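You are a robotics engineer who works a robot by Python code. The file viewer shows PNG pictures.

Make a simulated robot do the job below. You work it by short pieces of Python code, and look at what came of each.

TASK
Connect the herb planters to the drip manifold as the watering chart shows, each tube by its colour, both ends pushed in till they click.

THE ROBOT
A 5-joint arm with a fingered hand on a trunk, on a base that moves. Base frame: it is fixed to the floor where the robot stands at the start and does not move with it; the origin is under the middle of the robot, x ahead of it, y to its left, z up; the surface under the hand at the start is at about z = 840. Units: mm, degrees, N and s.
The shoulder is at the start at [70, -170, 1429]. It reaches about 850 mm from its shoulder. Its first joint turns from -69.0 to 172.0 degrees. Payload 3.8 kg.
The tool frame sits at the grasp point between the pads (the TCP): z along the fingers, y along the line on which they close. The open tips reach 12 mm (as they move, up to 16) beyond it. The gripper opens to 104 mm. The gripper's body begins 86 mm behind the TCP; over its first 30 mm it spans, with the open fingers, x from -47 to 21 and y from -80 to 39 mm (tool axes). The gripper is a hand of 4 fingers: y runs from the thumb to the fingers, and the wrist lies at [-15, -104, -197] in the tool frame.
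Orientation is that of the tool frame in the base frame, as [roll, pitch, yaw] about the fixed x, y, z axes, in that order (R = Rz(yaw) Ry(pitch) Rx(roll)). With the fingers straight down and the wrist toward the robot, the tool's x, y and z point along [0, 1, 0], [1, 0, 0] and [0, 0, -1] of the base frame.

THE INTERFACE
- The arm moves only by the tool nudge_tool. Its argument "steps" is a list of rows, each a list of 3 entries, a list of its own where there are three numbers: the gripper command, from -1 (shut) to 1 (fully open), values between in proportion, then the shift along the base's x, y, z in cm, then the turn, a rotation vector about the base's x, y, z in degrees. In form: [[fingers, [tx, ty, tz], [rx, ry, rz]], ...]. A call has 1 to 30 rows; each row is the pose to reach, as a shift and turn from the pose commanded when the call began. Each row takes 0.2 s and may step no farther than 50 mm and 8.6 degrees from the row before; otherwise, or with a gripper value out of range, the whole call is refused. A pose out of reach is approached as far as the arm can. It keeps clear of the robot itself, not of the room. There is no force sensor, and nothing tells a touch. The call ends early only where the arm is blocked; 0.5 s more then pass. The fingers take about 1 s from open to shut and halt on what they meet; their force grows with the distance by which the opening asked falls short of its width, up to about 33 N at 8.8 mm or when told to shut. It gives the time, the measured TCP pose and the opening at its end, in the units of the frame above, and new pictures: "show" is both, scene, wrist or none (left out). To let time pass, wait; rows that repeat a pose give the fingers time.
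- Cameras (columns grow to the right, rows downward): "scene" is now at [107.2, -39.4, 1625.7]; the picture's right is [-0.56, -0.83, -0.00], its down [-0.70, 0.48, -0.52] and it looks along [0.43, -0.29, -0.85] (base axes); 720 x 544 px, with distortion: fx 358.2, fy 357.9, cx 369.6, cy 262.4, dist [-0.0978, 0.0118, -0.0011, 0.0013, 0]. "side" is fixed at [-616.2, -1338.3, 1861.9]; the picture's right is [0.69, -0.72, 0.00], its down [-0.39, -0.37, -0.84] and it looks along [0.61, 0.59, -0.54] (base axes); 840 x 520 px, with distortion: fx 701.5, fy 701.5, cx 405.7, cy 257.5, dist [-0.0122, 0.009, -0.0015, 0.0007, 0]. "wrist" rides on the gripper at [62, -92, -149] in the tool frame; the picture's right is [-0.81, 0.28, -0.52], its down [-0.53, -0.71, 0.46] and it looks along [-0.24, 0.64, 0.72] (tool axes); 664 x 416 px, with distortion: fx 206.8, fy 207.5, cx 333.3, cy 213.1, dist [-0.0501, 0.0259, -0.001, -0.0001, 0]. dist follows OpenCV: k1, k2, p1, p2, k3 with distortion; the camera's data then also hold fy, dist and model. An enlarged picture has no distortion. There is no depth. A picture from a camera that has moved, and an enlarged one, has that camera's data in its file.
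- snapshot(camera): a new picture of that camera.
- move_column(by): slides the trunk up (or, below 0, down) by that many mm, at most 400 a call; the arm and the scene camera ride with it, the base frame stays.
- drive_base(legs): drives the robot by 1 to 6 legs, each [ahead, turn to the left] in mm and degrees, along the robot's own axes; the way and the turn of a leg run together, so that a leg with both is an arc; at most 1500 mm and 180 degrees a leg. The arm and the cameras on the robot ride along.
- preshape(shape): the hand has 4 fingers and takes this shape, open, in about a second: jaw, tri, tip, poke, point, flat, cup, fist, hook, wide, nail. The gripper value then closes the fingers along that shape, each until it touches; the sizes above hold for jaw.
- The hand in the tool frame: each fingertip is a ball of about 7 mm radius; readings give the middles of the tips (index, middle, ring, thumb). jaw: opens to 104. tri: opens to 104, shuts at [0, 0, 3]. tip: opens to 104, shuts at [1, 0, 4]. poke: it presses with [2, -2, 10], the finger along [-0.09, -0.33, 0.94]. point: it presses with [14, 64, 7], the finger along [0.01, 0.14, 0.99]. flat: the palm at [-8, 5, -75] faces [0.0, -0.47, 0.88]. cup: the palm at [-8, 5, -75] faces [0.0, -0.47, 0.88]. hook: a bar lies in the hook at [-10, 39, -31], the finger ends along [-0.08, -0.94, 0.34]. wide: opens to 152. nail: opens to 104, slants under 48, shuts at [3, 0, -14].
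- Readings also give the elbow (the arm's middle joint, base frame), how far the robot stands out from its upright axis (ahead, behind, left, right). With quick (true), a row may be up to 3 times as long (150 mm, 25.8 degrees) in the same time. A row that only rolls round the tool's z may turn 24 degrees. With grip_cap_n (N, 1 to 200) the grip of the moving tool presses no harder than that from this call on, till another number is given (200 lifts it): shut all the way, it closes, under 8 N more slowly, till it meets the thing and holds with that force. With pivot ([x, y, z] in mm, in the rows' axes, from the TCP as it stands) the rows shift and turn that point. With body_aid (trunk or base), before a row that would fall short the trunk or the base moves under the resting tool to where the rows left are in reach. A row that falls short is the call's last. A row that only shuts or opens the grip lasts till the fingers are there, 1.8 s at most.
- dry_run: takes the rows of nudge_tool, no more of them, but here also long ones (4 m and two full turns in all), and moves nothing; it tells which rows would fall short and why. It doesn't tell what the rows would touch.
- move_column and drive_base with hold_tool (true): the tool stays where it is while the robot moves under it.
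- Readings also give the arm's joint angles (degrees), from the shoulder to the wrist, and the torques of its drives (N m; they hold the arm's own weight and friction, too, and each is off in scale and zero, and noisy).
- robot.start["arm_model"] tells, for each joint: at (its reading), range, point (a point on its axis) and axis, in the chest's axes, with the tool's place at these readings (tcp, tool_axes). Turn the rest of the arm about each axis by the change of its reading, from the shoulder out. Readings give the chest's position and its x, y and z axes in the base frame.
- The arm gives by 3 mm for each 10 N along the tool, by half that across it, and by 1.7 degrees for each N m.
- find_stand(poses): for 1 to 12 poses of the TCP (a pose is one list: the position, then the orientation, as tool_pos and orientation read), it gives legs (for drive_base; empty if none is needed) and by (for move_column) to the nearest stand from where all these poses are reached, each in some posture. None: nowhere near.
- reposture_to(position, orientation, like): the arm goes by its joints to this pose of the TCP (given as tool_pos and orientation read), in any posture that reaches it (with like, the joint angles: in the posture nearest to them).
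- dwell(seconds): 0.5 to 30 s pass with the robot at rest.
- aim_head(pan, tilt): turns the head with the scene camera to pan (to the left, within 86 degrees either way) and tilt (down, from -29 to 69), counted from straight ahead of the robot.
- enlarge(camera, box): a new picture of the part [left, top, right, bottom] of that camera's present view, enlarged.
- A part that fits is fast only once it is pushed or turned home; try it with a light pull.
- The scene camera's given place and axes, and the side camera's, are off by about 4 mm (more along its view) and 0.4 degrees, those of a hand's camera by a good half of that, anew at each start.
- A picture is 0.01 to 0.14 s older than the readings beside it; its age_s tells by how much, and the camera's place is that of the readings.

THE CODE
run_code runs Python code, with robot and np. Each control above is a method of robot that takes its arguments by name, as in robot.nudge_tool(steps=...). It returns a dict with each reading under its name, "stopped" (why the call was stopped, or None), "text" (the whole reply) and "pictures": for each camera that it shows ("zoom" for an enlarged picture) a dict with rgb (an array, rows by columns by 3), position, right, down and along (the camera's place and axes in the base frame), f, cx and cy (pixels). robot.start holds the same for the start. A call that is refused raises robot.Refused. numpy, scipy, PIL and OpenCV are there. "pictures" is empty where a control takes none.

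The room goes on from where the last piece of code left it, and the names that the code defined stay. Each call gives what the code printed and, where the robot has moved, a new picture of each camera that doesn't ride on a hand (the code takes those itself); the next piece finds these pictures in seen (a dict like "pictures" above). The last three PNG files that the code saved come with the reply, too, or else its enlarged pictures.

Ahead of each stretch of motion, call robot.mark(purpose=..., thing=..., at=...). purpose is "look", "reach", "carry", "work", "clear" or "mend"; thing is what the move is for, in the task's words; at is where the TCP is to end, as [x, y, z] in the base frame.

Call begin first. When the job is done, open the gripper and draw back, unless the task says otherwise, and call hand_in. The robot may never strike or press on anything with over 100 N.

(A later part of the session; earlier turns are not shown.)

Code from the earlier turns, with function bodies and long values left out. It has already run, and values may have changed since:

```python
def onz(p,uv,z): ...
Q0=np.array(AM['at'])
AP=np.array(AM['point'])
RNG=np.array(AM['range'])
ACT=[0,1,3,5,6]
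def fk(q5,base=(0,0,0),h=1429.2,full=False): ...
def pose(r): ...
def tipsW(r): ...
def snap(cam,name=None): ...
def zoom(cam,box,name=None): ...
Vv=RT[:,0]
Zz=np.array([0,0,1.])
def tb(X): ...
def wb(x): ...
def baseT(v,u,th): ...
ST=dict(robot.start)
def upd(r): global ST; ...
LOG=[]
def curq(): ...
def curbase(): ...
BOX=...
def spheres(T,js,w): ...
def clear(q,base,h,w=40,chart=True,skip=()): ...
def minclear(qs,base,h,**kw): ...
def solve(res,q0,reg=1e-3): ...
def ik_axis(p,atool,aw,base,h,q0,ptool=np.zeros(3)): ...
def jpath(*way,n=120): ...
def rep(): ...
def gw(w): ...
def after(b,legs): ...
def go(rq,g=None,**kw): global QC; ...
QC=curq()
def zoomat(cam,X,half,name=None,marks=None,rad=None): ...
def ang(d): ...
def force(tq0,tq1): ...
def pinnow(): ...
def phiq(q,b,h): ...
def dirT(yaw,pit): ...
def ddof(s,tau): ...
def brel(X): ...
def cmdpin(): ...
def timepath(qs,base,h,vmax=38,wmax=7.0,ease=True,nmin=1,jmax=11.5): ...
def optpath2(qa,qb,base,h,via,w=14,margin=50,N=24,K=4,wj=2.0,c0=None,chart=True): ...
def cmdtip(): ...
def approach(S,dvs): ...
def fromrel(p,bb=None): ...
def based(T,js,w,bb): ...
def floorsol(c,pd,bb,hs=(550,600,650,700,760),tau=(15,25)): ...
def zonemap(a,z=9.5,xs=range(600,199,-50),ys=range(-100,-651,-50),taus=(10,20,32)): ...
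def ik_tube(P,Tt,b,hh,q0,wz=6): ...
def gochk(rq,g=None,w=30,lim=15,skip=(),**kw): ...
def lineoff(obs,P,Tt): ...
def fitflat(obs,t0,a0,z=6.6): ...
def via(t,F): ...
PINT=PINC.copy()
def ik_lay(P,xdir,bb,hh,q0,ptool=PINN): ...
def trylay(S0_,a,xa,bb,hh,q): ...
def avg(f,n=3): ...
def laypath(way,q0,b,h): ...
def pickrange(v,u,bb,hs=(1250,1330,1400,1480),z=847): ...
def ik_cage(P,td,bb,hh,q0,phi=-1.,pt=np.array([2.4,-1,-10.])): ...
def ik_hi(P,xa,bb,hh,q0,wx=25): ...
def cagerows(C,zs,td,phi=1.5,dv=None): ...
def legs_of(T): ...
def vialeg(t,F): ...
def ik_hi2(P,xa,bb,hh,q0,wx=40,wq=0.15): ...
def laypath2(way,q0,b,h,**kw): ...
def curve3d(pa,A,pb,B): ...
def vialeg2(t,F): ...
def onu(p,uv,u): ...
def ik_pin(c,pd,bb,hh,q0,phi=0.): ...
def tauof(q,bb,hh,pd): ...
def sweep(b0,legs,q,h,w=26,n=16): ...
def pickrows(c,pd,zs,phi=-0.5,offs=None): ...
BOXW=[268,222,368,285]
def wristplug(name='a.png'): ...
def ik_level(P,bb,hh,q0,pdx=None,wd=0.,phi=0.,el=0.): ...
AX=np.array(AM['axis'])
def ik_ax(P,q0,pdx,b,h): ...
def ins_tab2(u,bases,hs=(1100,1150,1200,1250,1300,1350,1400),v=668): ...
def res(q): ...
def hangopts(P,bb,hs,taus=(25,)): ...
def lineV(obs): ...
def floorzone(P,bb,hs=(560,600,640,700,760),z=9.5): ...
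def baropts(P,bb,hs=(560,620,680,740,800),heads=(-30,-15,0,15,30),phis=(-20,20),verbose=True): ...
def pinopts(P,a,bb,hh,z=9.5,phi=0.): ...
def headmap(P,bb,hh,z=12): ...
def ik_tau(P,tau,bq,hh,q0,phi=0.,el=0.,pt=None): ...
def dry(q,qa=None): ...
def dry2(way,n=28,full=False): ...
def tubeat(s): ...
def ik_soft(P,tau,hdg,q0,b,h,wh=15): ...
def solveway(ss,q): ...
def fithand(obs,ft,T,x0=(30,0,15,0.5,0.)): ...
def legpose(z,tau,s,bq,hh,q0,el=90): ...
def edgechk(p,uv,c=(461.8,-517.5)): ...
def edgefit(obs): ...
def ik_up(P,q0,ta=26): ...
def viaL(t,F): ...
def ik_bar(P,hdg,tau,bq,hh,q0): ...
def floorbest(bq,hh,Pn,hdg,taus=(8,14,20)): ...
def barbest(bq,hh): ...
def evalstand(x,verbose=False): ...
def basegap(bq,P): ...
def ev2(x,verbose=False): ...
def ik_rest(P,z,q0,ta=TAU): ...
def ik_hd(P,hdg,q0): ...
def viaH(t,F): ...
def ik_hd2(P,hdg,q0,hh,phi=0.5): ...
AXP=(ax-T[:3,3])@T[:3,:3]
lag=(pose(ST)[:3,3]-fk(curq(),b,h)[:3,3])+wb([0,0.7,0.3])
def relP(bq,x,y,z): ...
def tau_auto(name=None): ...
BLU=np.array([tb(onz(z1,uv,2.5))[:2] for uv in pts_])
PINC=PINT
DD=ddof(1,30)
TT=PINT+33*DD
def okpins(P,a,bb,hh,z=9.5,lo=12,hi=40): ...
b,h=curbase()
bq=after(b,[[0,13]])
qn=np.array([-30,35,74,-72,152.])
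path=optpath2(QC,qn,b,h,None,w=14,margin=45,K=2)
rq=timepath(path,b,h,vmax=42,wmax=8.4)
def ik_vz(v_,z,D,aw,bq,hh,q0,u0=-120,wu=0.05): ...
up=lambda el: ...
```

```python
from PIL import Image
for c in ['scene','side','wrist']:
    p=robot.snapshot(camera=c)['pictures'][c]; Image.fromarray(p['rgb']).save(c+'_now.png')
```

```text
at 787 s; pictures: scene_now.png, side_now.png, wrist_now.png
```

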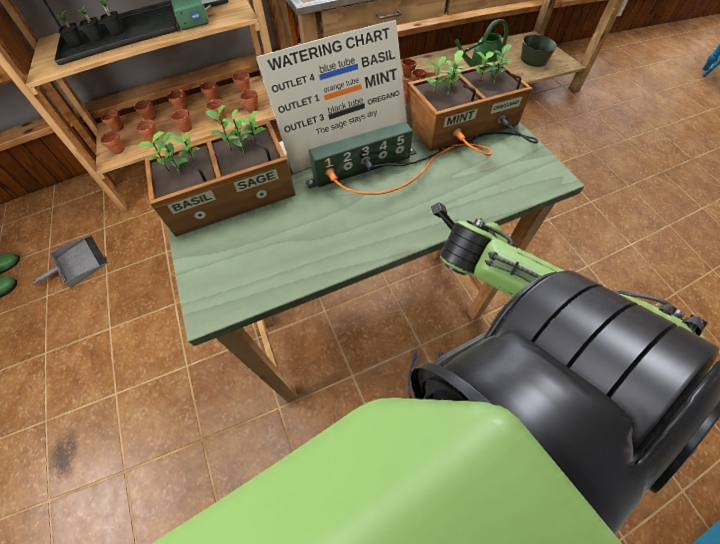

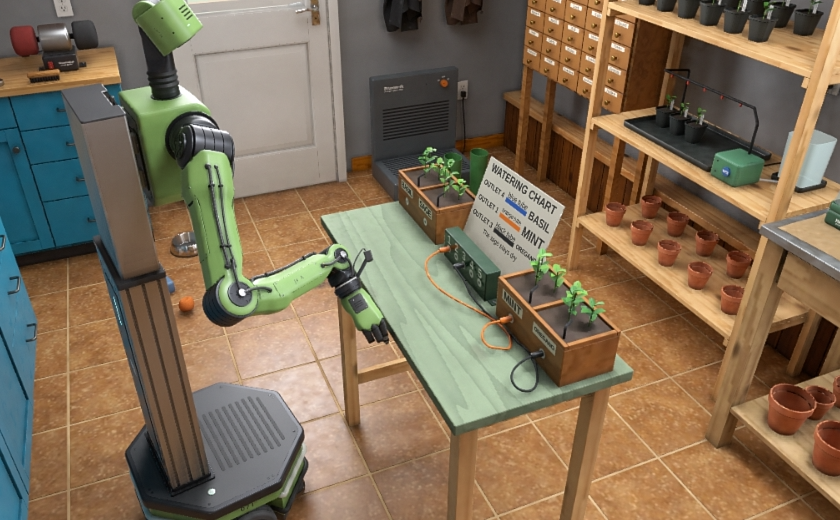

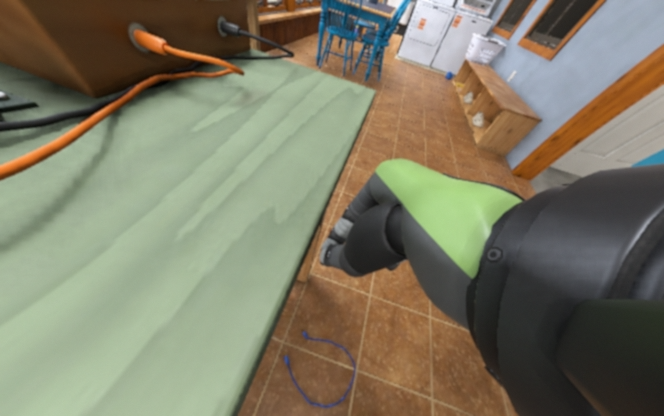

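```python
for a,c in zip(LOG,LOG[1:]):
    dh=c['chest position'][2]-a['chest position'][2]
    if abs(dh)>150: print(round(a['time_s'],1),round(dh),round(c['time_s']-a['time_s'],2),end=' | ')
print()
DD=ddof(1,20);TT=PINC+32*DD
ins_tab2(-163,[(0,149.5,23)],hs=(1000,1060,1100,1150,1200,1250,1300,1350))
print(RNG[ACT])
```

```text
32.7 -156 2.5 | 110.0 -399 5.2 | 115.2 -400 5.1 | 147.9 198 2.8 | 150.7 340 4.7 | 155.4 321 5.4 | 213.2 -397 4.9 | 221.3 243 3.4 | 246.3 -400 5.5 | 251.8 -211 3.1 | 279.1 400 5.1 | 287.1 396 5.1 | 292.2 -386 10.5 | 307.0 -399 5.1 | 319.4 396 5.1 | 334.7 -399 5.2 | 346.9 396 5.5 | 352.4 393 5.6 | 358.0 -394 4.9 | 365.8 -396 4.9 | 378.4 396 5.9 | 384.3 402 19.8 | 442.0 -399 5.1 | 447.1 -311 4.0 | 455.3 399 5.0 | 460.3 394 8.7 | 545.7 -396 4.9 | 550.6 -402 4.9 | 583.0 399 4.9 | 587.9 291 7.2 | 636.5 -270 6.8 | 657.5 205 2.8 | 695.4 -401 5.1 | 701.4 -222 3.0 | 754.2 330 4.2 | 758.4 263 3.7 | 
(0, 149.5, 23)
   h1150 phi 1 q [  25   45   94 -111  103] cond 0.25  tab (30, 10) pl (5, 7)
   h1200 phi 0 q [  20   43   91 -105  106] cond 0.26  tab (30, 10) pl (5, 7)
   h1250 phi -1 q [ 18  41  86 -98 109] cond 0.25  tab (31, 10) pl (5, 7)
   h1300 phi -3 q [ 16  39  79 -90 111] cond 0.25  tab (30, 7) pl (5, 7)
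   h1350 phi -6 q [ 16  36  71 -81 112] cond 0.25  tab (30, 7) pl (5, 7)
[[ -66.  170.]
 [ -23.  147.]
 [   2.  144.]
 [-115.  115.]
 [-172.  172.]]
at 787 s; pictures: none, as the robot has not moved
```

```python
print(ACT,[ (AX[i].round(2).tolist(),AP[i].round().tolist(),Q0[i]) for i in ACT])
bq=baseT(0,149.5,23)
def show(q,hh,D=None):
    D=DD if D is None else D
    T,js=fk(q,bq,hh,True);d=T[:3,:3]@D;c=clear(q,bq,hh,w=14)
    print(np.round(q).astype(int),'pin',tb(T[:3,3]+T[:3,:3]@PINC).round(),'el %.0f hdg %.0f'%(np.degrees(np.arcsin(d[2])),ang(d)),'phi %.0f'%phiq(q,bq,hh),'tab',c['table'][0],'min',min(v[0] for v in c.values()),'base %.0f floor %.0f'%tuple(x.min() for x in based(T,js,14,bq)))
W3=[[-20,40,42,101,148],[-19,43,46,90,158],[-28,36,86,38,160],[-26,34,111,-27,160],[-14,43,105,-72,147],[16,36,71,-81,112]]
for q in jpath(*W3,n=20): show(q,1350)
print(dry2([[-30,35,74,-72,152],[-27,35,75,-72,162],[-28,36,86,38,160],[-20,40,42,101,148]]))
print(dry2([[-30,35,74,-72,152],[-28,36,86,38,160],[-26,34,111,-27,160],[-14,43,105,-72,147],[16,36,71,-81,112]]))
```

```text
[0, 1, 3, 5, 6] [([0.0, -1.0, 0.0], [70.0, -100.0, 0.0], np.float64(-53.0)), ([-0.6, 0.0, 0.8], [70.0, -169.0, 0.0], np.float64(100.59)), ([0.78, 0.18, 0.59], [138.0, -503.0, 14.0], np.float64(62.53)), ([0.78, 0.18, 0.59], [304.0, -657.0, -158.0], np.float64(27.47)), ([0.6, -0.0, -0.8], [337.0, -657.0, -202.0], np.float64(100.59))]
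[-20  40  42 101 148] pin [ 389. -120.  979.] el 82 hdg -83 phi -0 tab 55 min 55 base 611 floor 823
[-19  43  45  91 158] pin [ 437. -122.  986.] el 77 hdg -36 phi -9 tab 49 min 49 base 636 floor 844
[-20  43  51  81 159] pin [ 462. -103.  977.] el 75 hdg -26 phi -13 tab 40 min 40 base 633 floor 847
[-22  41  59  71 159] pin [473. -72. 968.] el 71 hdg -21 phi -18 tab 37 min 37 base 624 floor 847
[-25  39  69  61 160] pin [475. -36. 964.] el 67 hdg -20 phi -22 tab 35 min 35 base 621 floor 851
[-27  37  78  50 160] pin [477.  -2. 964.] el 63 hdg -18 phi -26 tab 36 min 36 base 625 floor 861
[-28  36  86  38 160] pin [487.  24. 965.] el 60 hdg -16 phi -29 tab 41 min 41 base 638 floor 876
[-28  35  92  26 160] pin [503.  43. 967.] el 57 hdg -14 phi -33 tab 48 min 48 base 655 floor 888
[-28  35  99  13 160] pin [517.  59. 971.] el 54 hdg -12 phi -36 tab 57 min 57 base 676 floor 897
[-27  34 105   0 160] pin [528.  67. 970.] el 50 hdg -10 phi -39 tab 65 min 65 base 690 floor 905
[-27  34 109 -13 160] pin [536.  65. 961.] el 45 hdg -9 phi -42 tab 60 min 60 base 691 floor 900
[-26  34 111 -26 160] pin [542.  47. 937.] el 40 hdg -8 phi -44 tab 43 min 43 base 678 floor 883
[-25  35 111 -40 159] pin [549.   8. 907.] el 33 hdg -7 phi -41 tab 25 min 25 base 666 floor 865
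[-21  39 109 -55 155] pin [563. -46. 893.] el 28 hdg -4 phi -31 tab 26 min 26 base 678 floor 866
[-17  42 107 -67 151] pin [579. -97. 899.] el 24 hdg -3 phi -20 tab 44 min 44 base 708 floor 884
[-13  43 104 -73 146] pin [ 597. -121.  908.] el 22 hdg -2 phi -15 tab 60 min 60 base 734 floor 900
[ -7  43  99 -76 139] pin [ 617. -139.  911.] el 19 hdg -2 phi -11 tab 63 min 56 base 753 floor 903
[  0  41  91 -79 131] pin [ 637. -159.  906.] el 14 hdg -2 phi -7 tab 59 min 37 base 768 floor 899
[  7  39  82 -80 122] pin [ 654. -170.  895.] el 7 hdg -2 phi -6 tab 48 min 19 base 775 floor 888
[ 16  36  71 -81 112] pin [ 669. -161.  878.] el -0 hdg 0 phi -6 tab 31 min 4 base 768 floor 871
ok 
ok
at 787 s; pictures: scene, side
```

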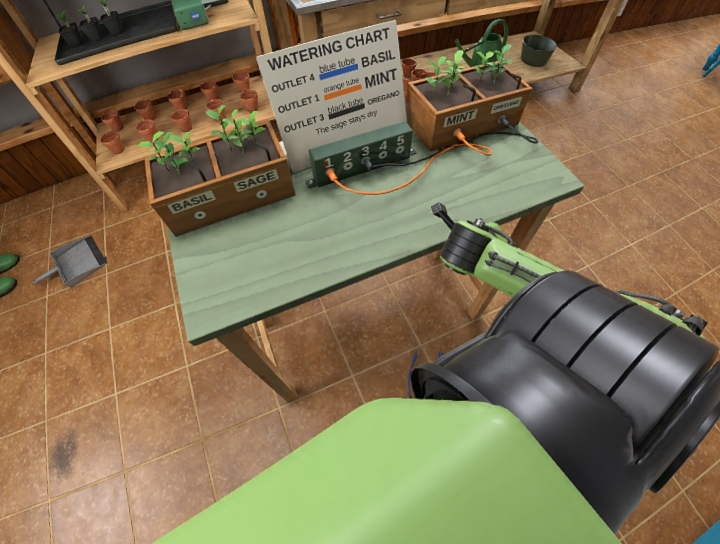

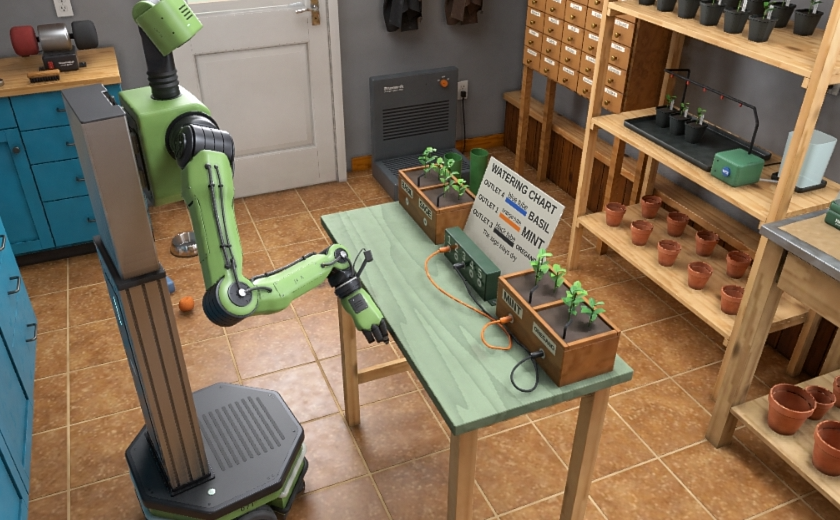

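```python
qA=np.array([-27,35,75,-72,162.]);qI=np.array([16,40,80,-90,111.])
NN=lambda tau:np.array([-np.sin(np.radians(tau)),0,np.cos(np.radians(tau))])
def edgeclr(q,w=14):
    T,js=fk(q,bq,1000,True);X,r=spheres(T,js,w);X=tb(X)
    # only parts that lie below the top at h=660 and matter on the way up; ignore those beyond the table's right end
    d=np.hypot(np.maximum(435-X[:,0],0),np.maximum(-590-X[:,1],0))-r
    return d
rs=np.random.RandomState(0);sol=[]
for it in range(60):
    q0=np.array([rs.uniform(-55,60),rs.uniform(10,110),rs.uniform(25,135),rs.uniform(-100,100),rs.uniform(0,165)])
    def res(q):
        T=fk(q,bq,1000);n=T[:3,:3]@NN(20);d=T[:3,:3]@DD
        return np.r_[0.1*(q-qA),0.1*(q-qI),300*n[2],200*max(0,0.2-d[2]),np.maximum(50-edgeclr(q),0),3*max(0,q[4]-162),3*max(0,28-q[2]),3*max(0,10-q[1])]
    q,e=solve(res,q0)
    if not any(abs(q-s[1]).max()<4 for s in sol): sol.append((e,q))
for e,q in sorted(sol,key=lambda s:s[0])[:8]:
    print('%.1f nz %.2f edge %.0f'%(e,(fk(q,bq,1000)[:3,:3]@NN(20))[2],edgeclr(q).min()),end=' ');show(q,1250)
```

```text
11.2 nz -0.00 edge 188 [ -48   55   37 -114  149] pin [  58. -607. 1015.] el 11 hdg -64 phi 79 tab 195 min 195 base 682 floor 848
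14.3 nz -0.00 edge 50 [ 51 113  72 -79 147] pin [ 369. -561. 1649.] el 79 hdg -139 phi -11 tab 469 min 469 base 967 floor 1222
15.1 nz -0.00 edge 50 [-48  10 125 -12 162] pin [372. 105. 848.] el 24 hdg -29 phi -66 tab 50 min 50 base 533 floor 785
17.3 nz 0.00 edge 50 [ 49  79 143 -12 138] pin [ 336.  160. 1522.] el 12 hdg 161 phi 78 tab 344 min 344 base 926 floor 1169
23.8 nz 0.00 edge 244 [-33  10  67 -91 -22] pin [ -37. -172.  620.] el 11 hdg 151 phi -79 tab 262 min 262 base 309 floor 563
32.3 nz 0.00 edge 52 [148  43 143  29  30] pin [-140.   -4. 1367.] el 11 hdg 87 phi -79 tab 478 min 478 base 1003 floor 1258
35.5 nz 0.00 edge 50 [ 36 146 143  25 -45] pin [ 369.  184. 1385.] el 11 hdg 0 phi -79 tab 499 min 446 base 1009 floor 1264
43.6 nz 0.00 edge 49 [ -53   69  143  -19 -150] pin [374. 127. 957.] el 11 hdg -1 phi -79 tab 92 min 92 base 649 floor 901
at 787 s; pictures: none, as the robot has not moved
```

```python
for j4 in (-50,-30,-12,0,20,40,60,80,100):
    def res(q):
        T=fk(q,bq,1000);n=T[:3,:3]@NN(20);d=T[:3,:3]@DD
        return np.r_[0.1*(q-qA),0.1*(q-qI),60*n[2],10*(q[3]-j4),np.maximum(45-edgeclr(q),0),3*max(0,q[4]-162),3*max(0,28-q[2]),3*max(0,14-q[1]),3*max(0,-52-q[0])]
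    q,e=solve(res,np.array([-40,20,100-j4*.6,j4,160.]))
    print('%.1f nz %.2f edge %.0f'%(e,(fk(q,bq,1000)[:3,:3]@NN(20))[2],edgeclr(q).min()),end=' ');show(q,1250)
    print('      ',dry2([[-30,35,74,-72,152],qA,q],n=24)[:150])
```

```text
21.0 nz -0.26 edge 43 [-45  13 143 -50 163] pin [382. 105. 885.] el 18 hdg -25 phi -67 tab 53 min 53 base 583 floor 835
       ok 
15.1 nz -0.04 edge 45 [-49  14 143 -30 162] pin [377. 121. 934.] el 26 hdg -25 phi -64 tab 82 min 82 base 620 floor 872
       ok 
15.0 nz -0.03 edge 45 [-48  14 124 -12 162] pin [377. 101. 848.] el 26 hdg -26 phi -64 tab 45 min 45 base 535 floor 785
       ok 
15.3 nz -0.02 edge 45 [-45  14 110   0 162] pin [376.  81. 789.] el 27 hdg -26 phi -63 tab 55 min 55 base 477 floor 725
       ok 
16.5 nz -0.01 edge 45 [-38  14  88  20 157] pin [375.  53. 725.] el 34 hdg -25 phi -56 tab 94 min 94 base 411 floor 659
       ok 
18.6 nz -0.00 edge 45 [-34  16  76  40 145] pin [371.  43. 736.] el 52 hdg -19 phi -38 tab 90 min 90 base 418 floor 662
       ok 
21.1 nz -0.00 edge 45 [-35  24  70  60 137] pin [356.   5. 782.] el 70 hdg -11 phi -20 tab 64 min 64 base 436 floor 688
       ok 
23.7 nz 0.00 edge 45 [-34  34  68  80 131] pin [341. -33. 850.] el 90 hdg -151 phi 0 tab 45 min 45 base 477 floor 715
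       ok 
26.5 nz 0.01 edge 45 [-33  41  64 100 125] pin [317. -74. 906.] el 72 hdg -167 phi 18 tab 50 min 50 base 522 floor 744
       ok
at 787 s; pictures: scene, side
```

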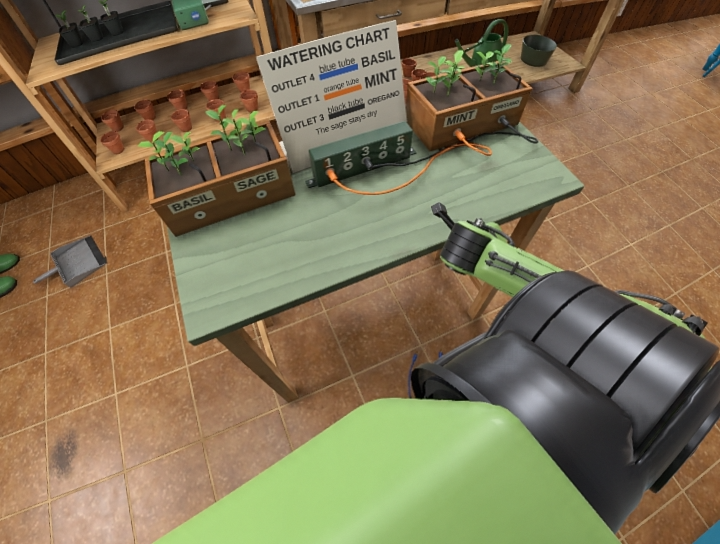

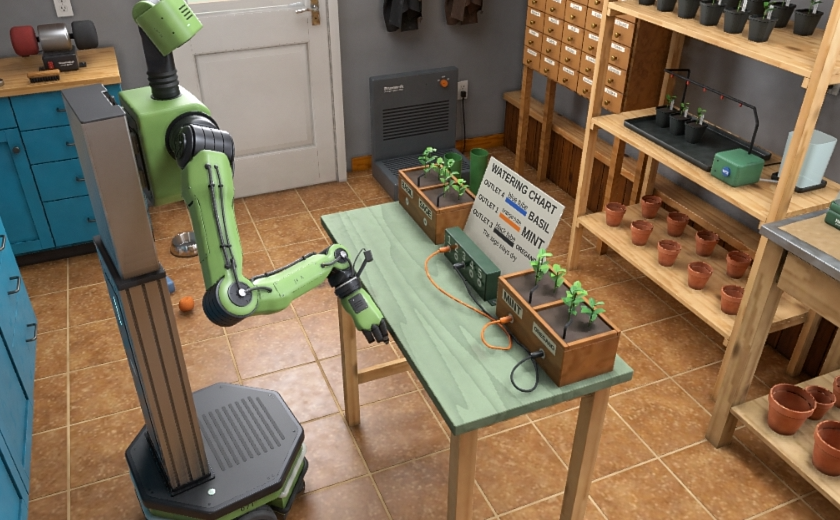

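```python
b,h=curbase()
qn=np.array([-30,35,74,-72,152.])
print(rq.round(),QC.round())
assert np.abs(rq[-1]-qn).max()<0.5
print(minclear(rq,b,h,w=26))
for th in (10,16,23):
    b_=baseT(0,149.5,th);print(th,[min(v[0] for v in clear(qn,b_,hh,w=26).values()) for hh in (1250,1100,1000,850)],[ [round(x.min()) for x in based(*fk(qn,b_,hh,True),26,b_)] for hh in (850,)], min(basegap(b_,p) for p in BLU))
T=fk(qn,bq,850);print(tb(T[:3,3]))
```

```text
[[-26.  47. 117. -89. 131.]
 [-30.  47. 116. -89. 134.]
 [-33.  46. 114. -88. 138.]
 [-35.  45. 110. -87. 141.]
 [-35.  43. 104. -85. 143.]
 [-34.  41.  97. -82. 145.]
 [-32.  38.  89. -79. 147.]
 [-31.  37.  81. -75. 150.]
 [-30.  35.  76. -73. 151.]
 [-30.  35.  74. -72. 152.]] [-24.  47. 118. -89. 129.]
{'table': (28, 7), 'plR': (277, 7), 'plL': (319, 4), 'man': (250, 4), 'plantsR': (307, 4), 'plantsL': (347, 4), 'legR': (230, 6), 'legL': (422, 0), 'barR': (503, 10), 'barL': (761, 10), 'legR2': (459, 6), 'chart': (349, 4)}
10 [143, 231, 253, 253] [[134, 195]] 56.67449610152739
16 [100, 201, 250, 250] [[134, 195]] 49.25922536249394
23 [57, 172, 235, 235] [[134, 195]] 47.55173822966037
[ 298.1 -319.4  206.9]
at 787 s; pictures: none, as the robot has not moved
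```

```python
robot.mark(purpose='mend',thing='blue tube on the floor',at=wb([419,-209,10]).round().tolist())
go(rq,g=np.linspace(-0.9,gw(26),len(rq)))
upd(robot.drive_base(legs=[[0,13]]));rep()
upd(robot.move_column(by=-400));rep()
p=snap('wrist','a.png')
z=zoomat('wrist',wb([340,-260,5]),110,'b.png',np.array([wb([x[0],x[1],3]) for x in BLU[::4]]))
```

```text
t 789.4 tcp(tab) [ 183.5 -372.6  609.2] w 25.5 q [-29.9  34.9  74.3 -72.6 150.9] base(tab) [ -0.1 149.5] th 9.87 h 1251.8 | fk err [ 0.2 -0.  -0.3] [-0.   0.   0.1]
  q-QC [ 0.1 -0.1  0.3 -0.6 -1.1] lag(tab) [0.1 2.3 0.2]
t 790.9 tcp(tab) [ 297.7 -317.5  610.4] w 25.5 q [-29.8  35.   74.3 -72.7 150.9] base(tab) [  0.  149.7] th 22.93 h 1251.8 | fk err [ 0.5 -0.6 -0.7] [-0.2 -0.   0. ]
t 795.9 tcp(tab) [ 297.9 -316.7  209.4] w 25.5 q [-29.5  34.7  73.7 -72.3 150.7] base(tab) [  0.9 151. ] th 22.91 h 854.5 | fk err [0.7 0.8 0.2] [-0. -0. -0.]
at 796 s; pictures: scene, side, a.png, b.png
```

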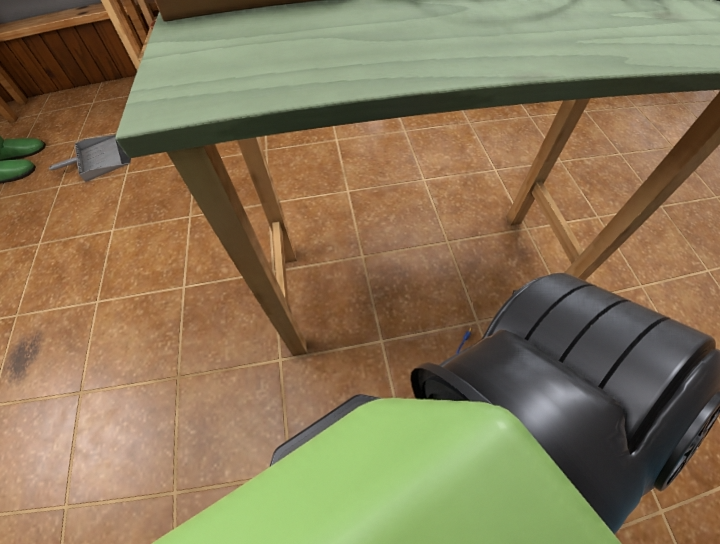

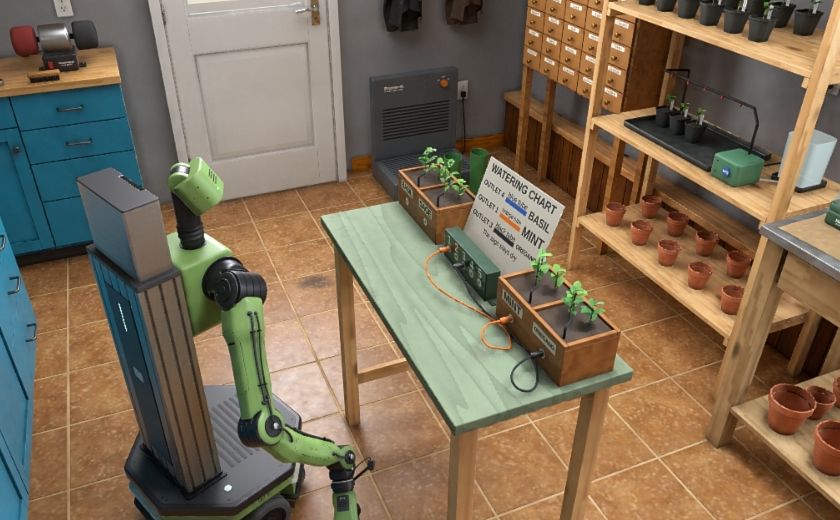

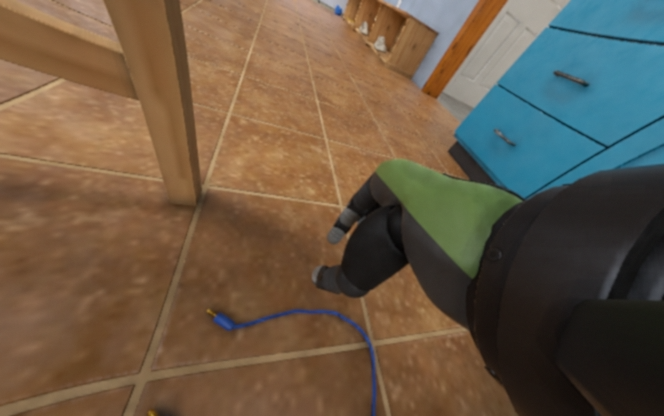

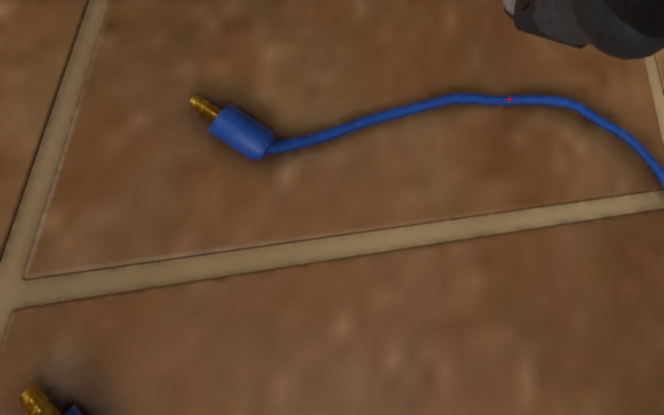

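```python
b,h=curbase()
for hh in (640,660,680):
    q,e=ik_pin(wb([419,-209,9.5]),dirT(-47,0),b,hh,[-3,27,64,-90,158],0.5);T,js=fk(q,b,hh,True)
    q2,e2=ik_pin(wb([335,-310,13]),dirT(-33,0),b,hh,[-27,35,75,-72,162],0.5)
    print(hh,q.round(),e.round(2),'tau',tauof(q,b,hh,dirT(-47,0)).round(),based(T,js,22,b)[0].min().round(),'|',q2.round(),tauof(q2,b,hh,dirT(-33,0)).round())
qp,e=ik_pin(wb([419,-209,55]),dirT(-47,0),b,660,[-3,27,64,-90,158],0.5);print(qp,e)
rq=timepath(jpath(QC,qp),b,h);print(len(rq),minclear(rq,b,h,w=26))
print([ (min(v[0] for v in clear(qp,b,hh,w=26).values()),[round(x.min()) for x in based(*fk(qp,b,hh,True),26,b)]) for hh in (850,750,660)])
qc=np.array([-49,14,138,-27,162.]);print([round(x.min()) for x in based(*fk(qc,b,660,True),14,b)],based(*fk(qc,b,660,True),14,b)[0].round())
```

```text
640 [ -4.  28.  66. -93. 159.] 0.0 tau 16.0 25.0 | [-29.  36.  78. -74. 164.] 22.0
660 [ -1.  27.  59. -89. 157.] 0.0 tau 14.0 42.0 | [-26.  34.  72. -72. 161.] 20.0
680 [  3.  26.  50. -84. 155.] 0.0 tau 12.0 62.0 | [-22.  33.  65. -68. 157.] 18.0
[ -6.8  29.   74.5 -97.6 161.7] 8.264775690680136e-06
7 {'table': (230, 16), 'plR': (460, 4), 'plL': (440, 0), 'man': (422, 0), 'plantsR': (575, 4), 'plantsL': (535, 16), 'legR': (236, 6), 'legL': (305, 0), 'barR': (275, 6), 'barL': (372, 0), 'legR2': (448, 4), 'chart': (468, 0)}
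[(230, [184, 238]), (263, [123, 138]), (287, [44, 48])]
[27, 252] [ 78.  53.  35.  27. 132.  68.  85. 102.  84.  89. 103.  53. 106. 102.  95.  90. 274. 202.]
at 796 s; pictures: none, as the robot has not moved
```

```python
gochk(rq,g=gw(26),w=26)
upd(robot.move_column(by=660-curbase()[1]));rep()
z1=zoomat('wrist',wb([422,-212,6.6]),45,'a.png',np.array([wb([441,-232,6.6]),wb([412,-200,6.6])]))
z2=zoomat('scene',wb([422,-212,6.6]),40,'b.png',np.array([wb([441,-232,6.6]),wb([412,-200,6.6])]))
p=snap('wrist','c.png')
print(tb(tipsW(ST)))
```

```text
t 798.3 tcp(tab) [ 414.6 -207.2  250.9] w 25.3 q [ -6.4  28.7  73.8 -97.4 160.6] base(tab) [  0.9 151. ] th 22.91 h 854.6 | fk err [ 2.6  0.4 -0.8] [ 0.  -0.  -0.1]
  q-QC [ 0.4 -0.3 -0.7  0.2 -1.1] lag(tab) [-0.2  2.6 -2.8]
t 801.1 tcp(tab) [ 416.  -207.3   57.1] w 25.3 q [ -6.7  28.9  74.6 -98.1 160.7] base(tab) [ -0.1 150. ] th 22.91 h 658.0 | fk err [-0.7  0.2 -0.4] [-0.1  0.1 -0.1]
[[ 402.9 -221.6   53.3]
 [ 403.9 -188.   100.8]
 [ 393.8 -173.5  101.3]
 [ 431.4 -193.2   54.5]]
at 801 s; pictures: scene, side, a.png, b.png, c.png
```

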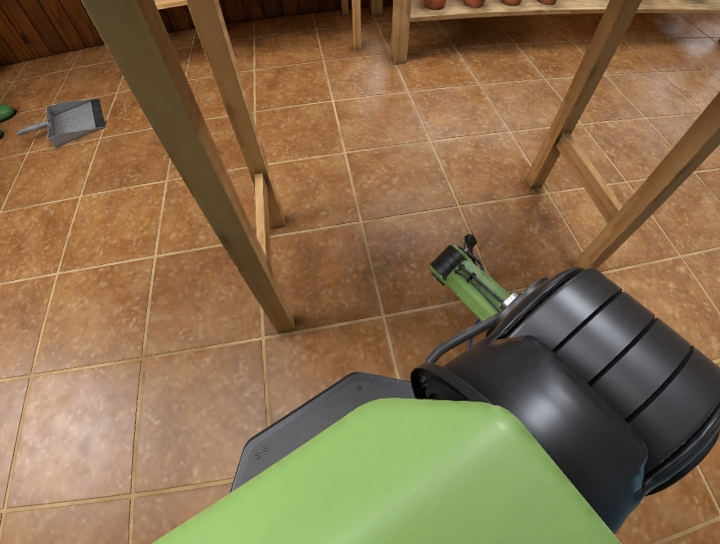

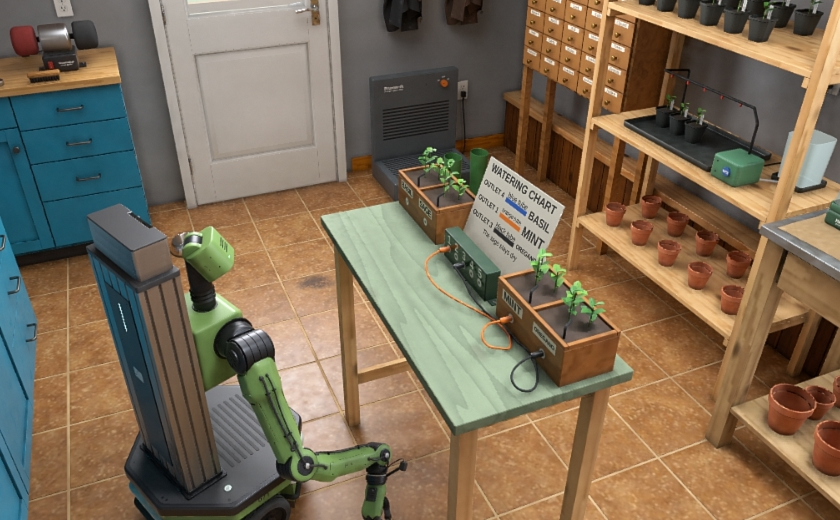

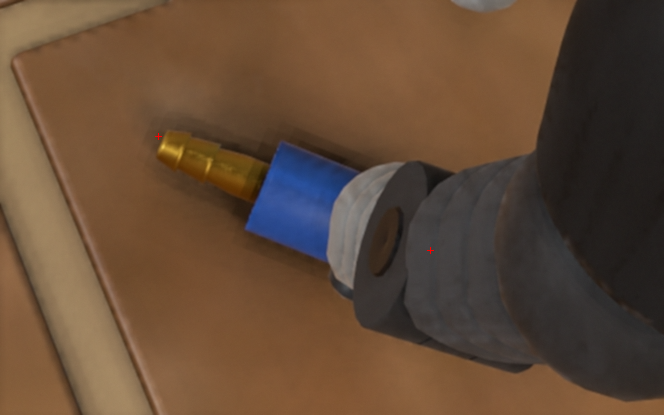

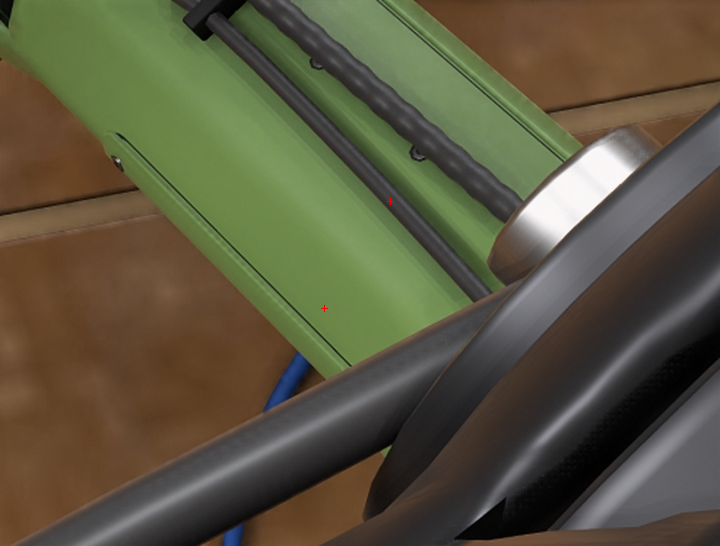

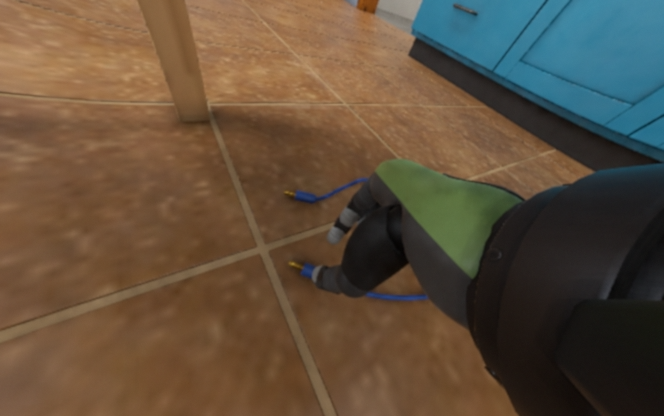

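```python
obs=[(z1,'tip',(160,146)),(z1,'front',(263,186)),(z1,'side',(284,142)),(z1,'side',(355,170)),(z1,'side',(248,230)),(z1,'side',(325,262))]
tA,dA,rms=fitflat(obs,wb([441,-232,6.6]),dirT(-47,0));print(tb(tA),ang(dA),rms)
# tube near B
z3=zoom('wrist',[270,165,380,234],'a.png')
lag=pinnow()-cmdpin();print('lag',tb(lag))
```

```text
[ 441.3 -230.5    6.6] -46.07221423740214 0.1096630149641203
lag [-0.9  2.5  0.9]
at 801 s; pictures: a.png
```

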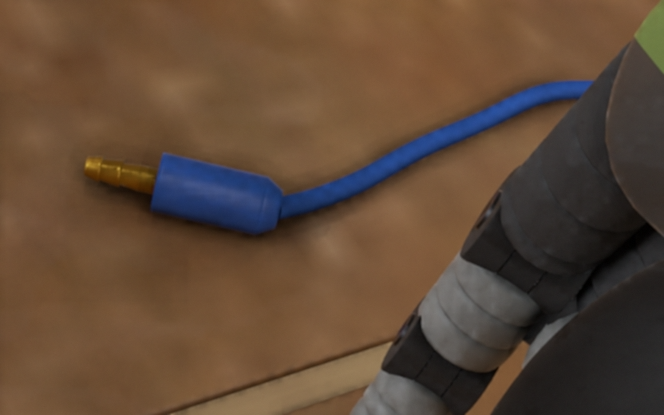

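```python
tr=np.array([tb(onz(z3,uv,2.6)) for uv in [(285,206),(320,197),(355,184),(400,159),(440,138),(490,118),(530,96),(560,90),(590,89)]]);print(tr[:,:2].round(1))
print(np.degrees(np.arctan2(-np.diff(tr[:,1]),-np.diff(tr[:,0]))).round())
print(BLU.round()[::2,:2])
for e in LOG[-75:]:
    pass
import collections
# earlier successful seating, for reference
for e in LOG:
    if 600<e['time_s']<745 and e['tool_pos'][2]<60:
        w=tipsW(e);print(round(e['time_s'],1),tb((w[0]+w[3])/2).round(1),'w',e['width'],'tipz',w[[0,3],2].round(1))
```

```text
[[ 368.4 -304.3]
 [ 359.  -304.4]
 [ 348.6 -305.6]
 [ 333.1 -309.6]
 [ 318.8 -313. ]
 [ 301.2 -315.6]
 [ 284.8 -319.7]
 [ 274.5 -319.4]
 [ 265.1 -317.4]]
[  0.   6.  15.  13.   8.  14.  -2. -12.]
[[ 410. -197.]
 [ 365. -155.]
 [ 300. -121.]
 [ 264. -123.]
 [ 207. -140.]
 [ 167. -195.]
 [ 158. -259.]
 [ 197. -304.]
 [ 249. -317.]
 [ 320. -313.]]
704.4 [ 132.8 -247.7   41.7] w 24.3 tipz [41.7 41.8]
705.4 [ 133.  -247.2   13.3] w 24.3 tipz [13.1 13.4]
706.2 [ 134.6 -246.6    9.8] w 18.6 tipz [ 9.3 10.3]
707.5 [ 134.3 -246.5    9.8] w 4.5 tipz [ 9.2 10.4]
710.7 [ 335.9 -418.3   12.4] w 4.5 tipz [11.7 13.1]
711.8 [ 335.8 -418.7   10.8] w 2.6 tipz [10.6 11.1]
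712.5 [ 334.5 -418.9    9.5] w 2.2 tipz [9.3 9.8]
734.0 [ 187.  -588.2   38.8] w 25.8 tipz [38.  39.5]
735.2 [ 188.  -593.9   12.6] w 22.2 tipz [11.9 13.4]
735.9 [ 189.4 -594.2    9.6] w 22.5 tipz [9.5 9.8]
737.8 [ 189.5 -595.9   10. ] w 3.0 tipz [10.3  9.7]
741.6 [ 289.6 -559.9   10.3] w 2.8 tipz [10.3 10.2]
744.6 [ 368.1 -527.7    9. ] w 2.8 tipz [9.1 8.9]
at 801 s; pictures: none, as the robot has not moved
```

```python
cA=tA-32*dA
robot.mark(purpose='reach',thing='blue tube plug',at=[round(cA[0]),round(cA[1]),13])
rq=pickrows(cA,dA,[42,27,17,13.3],phi=0.5)
go(rq,g=gw(24))
w=tipsW(ST);print('tips',tb(w[[0,3]]),'pin-cA',tb(pinnow()-cA))
z1=zoom('wrist',BOXW,'a.png')
```

```text
t 802.3 tcp(tab) [ 417.9 -208.8   15.6] w 25.3 q [ -0.9  26.8  60.4 -89.8 155.8] base(tab) [ -0.1 150. ] th 22.91 h 657.9 | fk err [1.4 1.6 0.1] [ 0.1  0.1 -0.1]
  q-QC [ 0.3 -0.2 -0.1 -0.4 -1. ] lag(tab) [0.3 2.8 0. ]
tips [[ 404.8 -223.    11.6]
 [ 432.8 -195.4   12. ]] pin-cA [-0.3 -1.8  5.2]
at 802 s; pictures: scene, side, a.png
```

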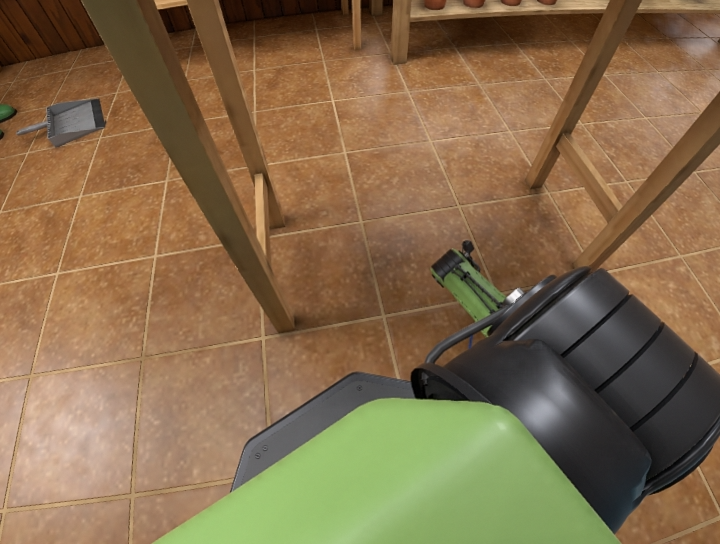

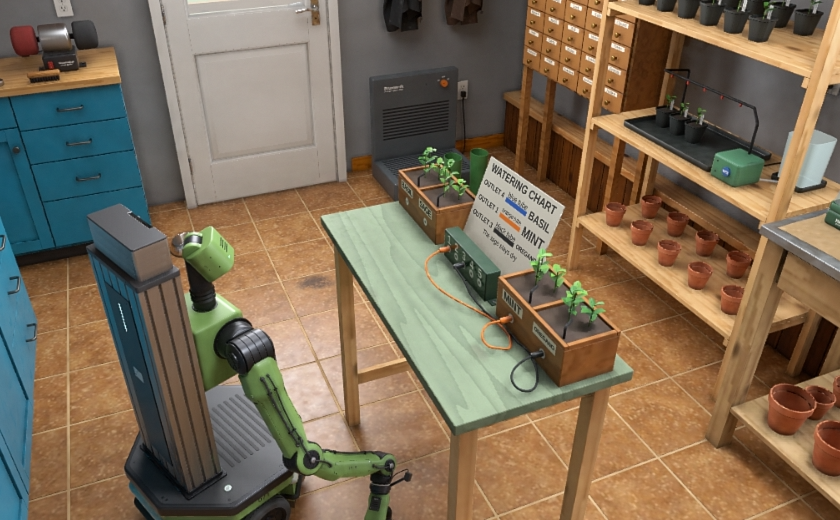

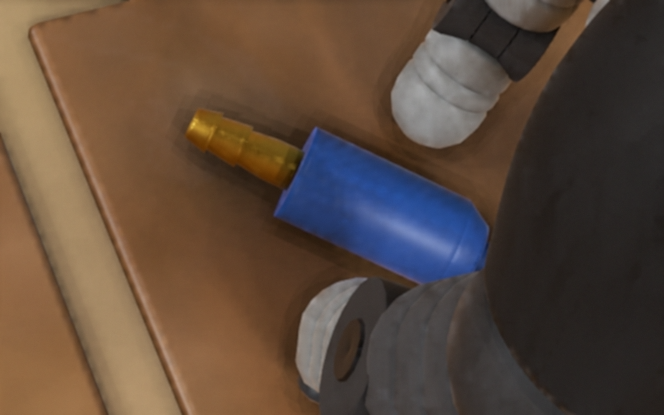

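```python
obs=[(z1,'tip',(192,124)),(z1,'front',(296,172)),(z1,'side',(318,127)),(z1,'side',(470,200)),(z1,'side',(277,217)),(z1,'side',(420,283))]
zz=6.6
tA2,dA2,rms=fitflat(obs,tA,dA);print(tb(tA2),ang(dA2),rms)
c2=tA2-32*dA2;e=c2-pinnow();n_=np.cross(Zz,dA2);print('along',e@dA2,'lateral',e@n_,'fk pin z',(lambda T:(T[:3,3]+T[:3,:3]@PINC)[2])(fk(curq(),*curbase())),'cmd',cmdpin()[2])
T=pose(ST);print('y.d',np.degrees(np.arcsin(T[:3,1]@dA2)),'phi',np.degrees(np.arcsin(T[2,1])),ST['fingertips'])
```

```text
[ 441.3 -230.8    6.6] -46.743537919806705 0.09029546128746588
along -0.8347500911706597 lateral 1.590192852811267 fk pin z 12.290333339837701 cmd 12.302469825470165
y.d 1.2835939506820997 phi 0.6815043479170657 [[0.0, 19.3, 4.3], [-8.0, -3.9, -48.5], [-24.5, -6.6, -54.3], [0.1, -20.0, 3.5]]
at 802 s; pictures: none, as the robot has not moved
```

```python
def relpin(offs,pd,phi=0.5,ref=None):
    b,h=curbase();q=QC;qs=[];p0=cmdpin() if ref is None else ref
    for i,o in enumerate(offs):
        d=pd[i] if np.ndim(pd)==2 else pd
        q,e=ik_pin(p0+o,d,b,h,q,phi);assert e<0.3,e;qs.append(q)
    return np.array(qs)
o=dA2*(-0.5)+n_*1.5
rq=relpin([o+Zz*-1.6,o+Zz*-2.6],dA2)
tq0=ST['joint torques'] if 'joint torques' in ST else None
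print([k for k in ST])
go(rq,g=gw(20))
print('tips',tb(tipsW(ST)[[0,3]]))
```

```text
['stopped', 'text', 'time_s', 'tool_pos', 'orientation', 'width', 'shape', 'fingertips', 'joint angles', 'joint torques', 'elbow', "joints allow a turn about the tool's z of", 'trunk travel left (down, up)', 'robot x, y, heading', 'stands out', 'chest position', 'chest axes', 'head pan, tilt', 'pictures']
t 803.2 tcp(tab) [ 419.  -206.2   13.3] w 20.3 q [ -0.1  26.6  59.  -89.3 156. ] base(tab) [ -0.3 150. ] th 22.91 h 658.0 | fk err [ 0.9 -0.1  0.1] [-0.  -0.  -0.1]
  q-QC [ 0.3 -0.1 -0.1 -0.2 -1. ] lag(tab) [0.9 2.1 0.1]
tips [[ 411.1 -215.8   11.4]
 [ 429.2 -198.8   11.9]]
at 803 s; pictures: scene, side
```

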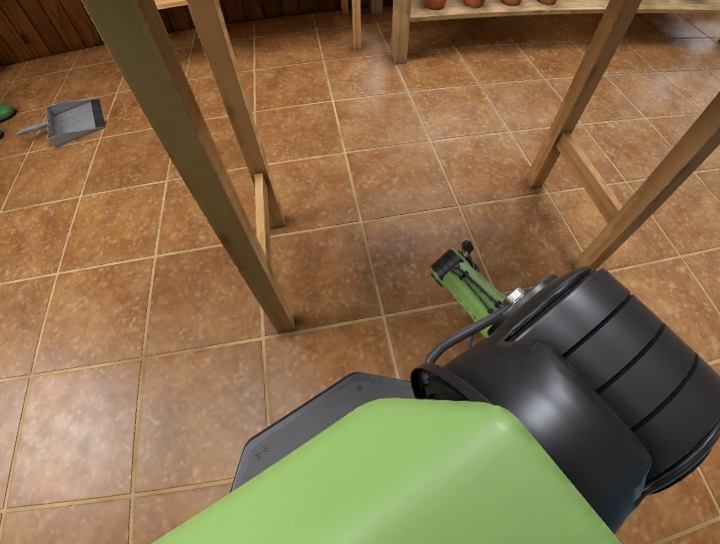

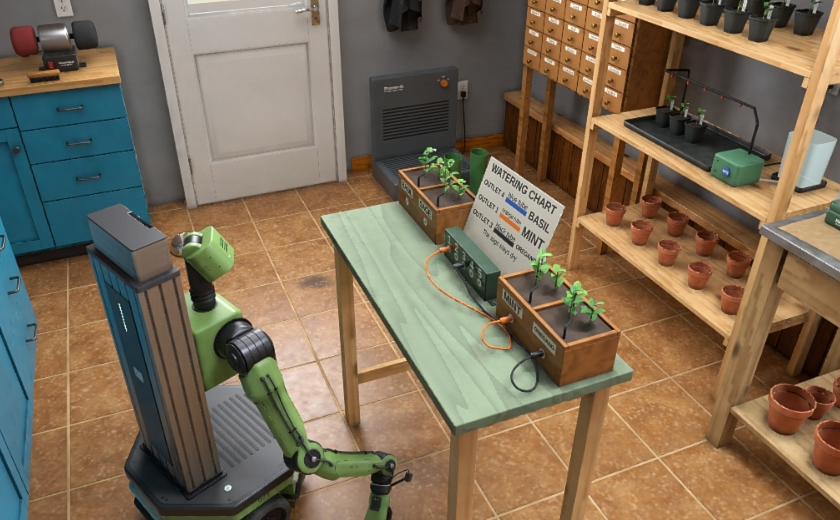

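```python
z1=zoom('wrist',BOXW,'a.png')
print(ST['fingertips'],force(tq0,ST['joint torques']))
for e in LOG:
    if 703<e['time_s']<713 or 733<e['time_s']<738 or e['time_s']>800: print(e['time_s'],e['width'],e['fingertips'][0],e['fingertips'][3],e['tool_pos'][2])
```

```text
[[0.9, 12.3, 2.3], [-9.3, -3.4, -49.7], [-25.0, -7.1, -57.3], [1.4, -12.5, 1.6]] [ 0.1 -0.  -1.4]
704.4 24.3 [0.1, 18.8, 4.2] [-0.1, -20.1, 3.5] 45.1
705.4 24.3 [0.1, 18.8, 4.2] [-0.1, -20.1, 3.5] 16.6
706.2 18.6 [-0.4, 17.4, 4.2] [0.8, -18.6, 3.4] 13.0
707.5 4.5 [0.9, 11.0, 5.3] [0.0, -12.6, 3.2] 13.3
710.7 4.5 [1.3, 10.1, 5.2] [0.0, -12.6, 3.2] 16.1
711.8 2.6 [1.3, 10.1, 5.2] [-1.2, -13.1, 3.7] 15.0
712.5 2.2 [1.3, 10.1, 5.2] [-1.2, -13.1, 3.7] 13.7
734.0 25.8 [-0.2, 20.4, 4.5] [-0.4, -21.3, 2.6] 42.1
735.2 22.2 [-0.4, 18.6, 3.9] [0.6, -18.8, 3.1] 15.8
735.9 22.5 [-0.4, 18.6, 3.9] [0.6, -18.8, 3.1] 12.9
737.8 3.0 [0.4, 11.9, 3.8] [0.2, -10.6, 4.1] 13.6
801.1 25.3 [0.0, 19.3, 4.3] [-0.3, -20.9, 2.3] 57.1
802.3 25.3 [0.0, 19.3, 4.3] [0.1, -20.0, 3.5] 15.6
803.2 20.3 [0.9, 12.3, 2.3] [1.4, -12.5, 1.6] 13.3
at 803 s; pictures: a.png
```

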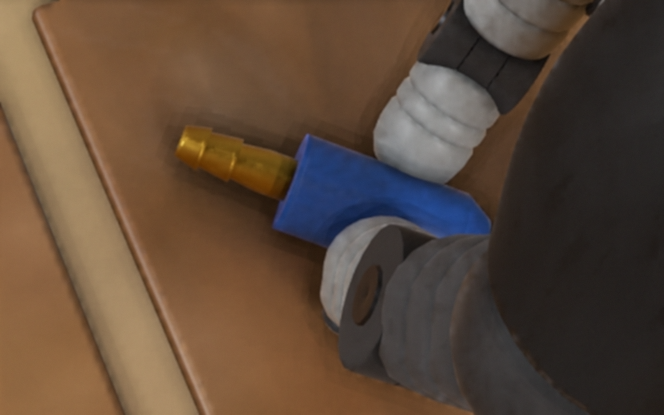

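```python
go(np.array([QC]),g=-1,grip_cap_n=3.5)
print('tips',tb(tipsW(ST)[[0,3]]),ST['fingertips'],force(tq0,ST['joint torques']))
z1=zoom('wrist',BOXW,'a.png')
```

```text
t 804.1 tcp(tab) [ 420.  -204.4   12.5] w 15.2 q [ -0.2  26.6  59.2 -89.4 156. ] base(tab) [ -0.3 150.1] th 22.91 h 658.0 | fk err [-1.  -1.   1.2] [-0.  -0.  -0.1]
  q-QC [ 0.2 -0.1  0.1 -0.3 -1. ] lag(tab) [0.7 2.3 0.4]
tips [[ 413.6 -213.3    9.9]
 [ 430.  -195.7   10.6]] [[1.3, 10.8, 3.1], [-7.5, -2.8, -55.0], [-25.1, -6.5, -62.0], [0.3, -13.2, 1.9]] [-0.1 -0.2  0.7]
at 804 s; pictures: scene, side, a.png
```

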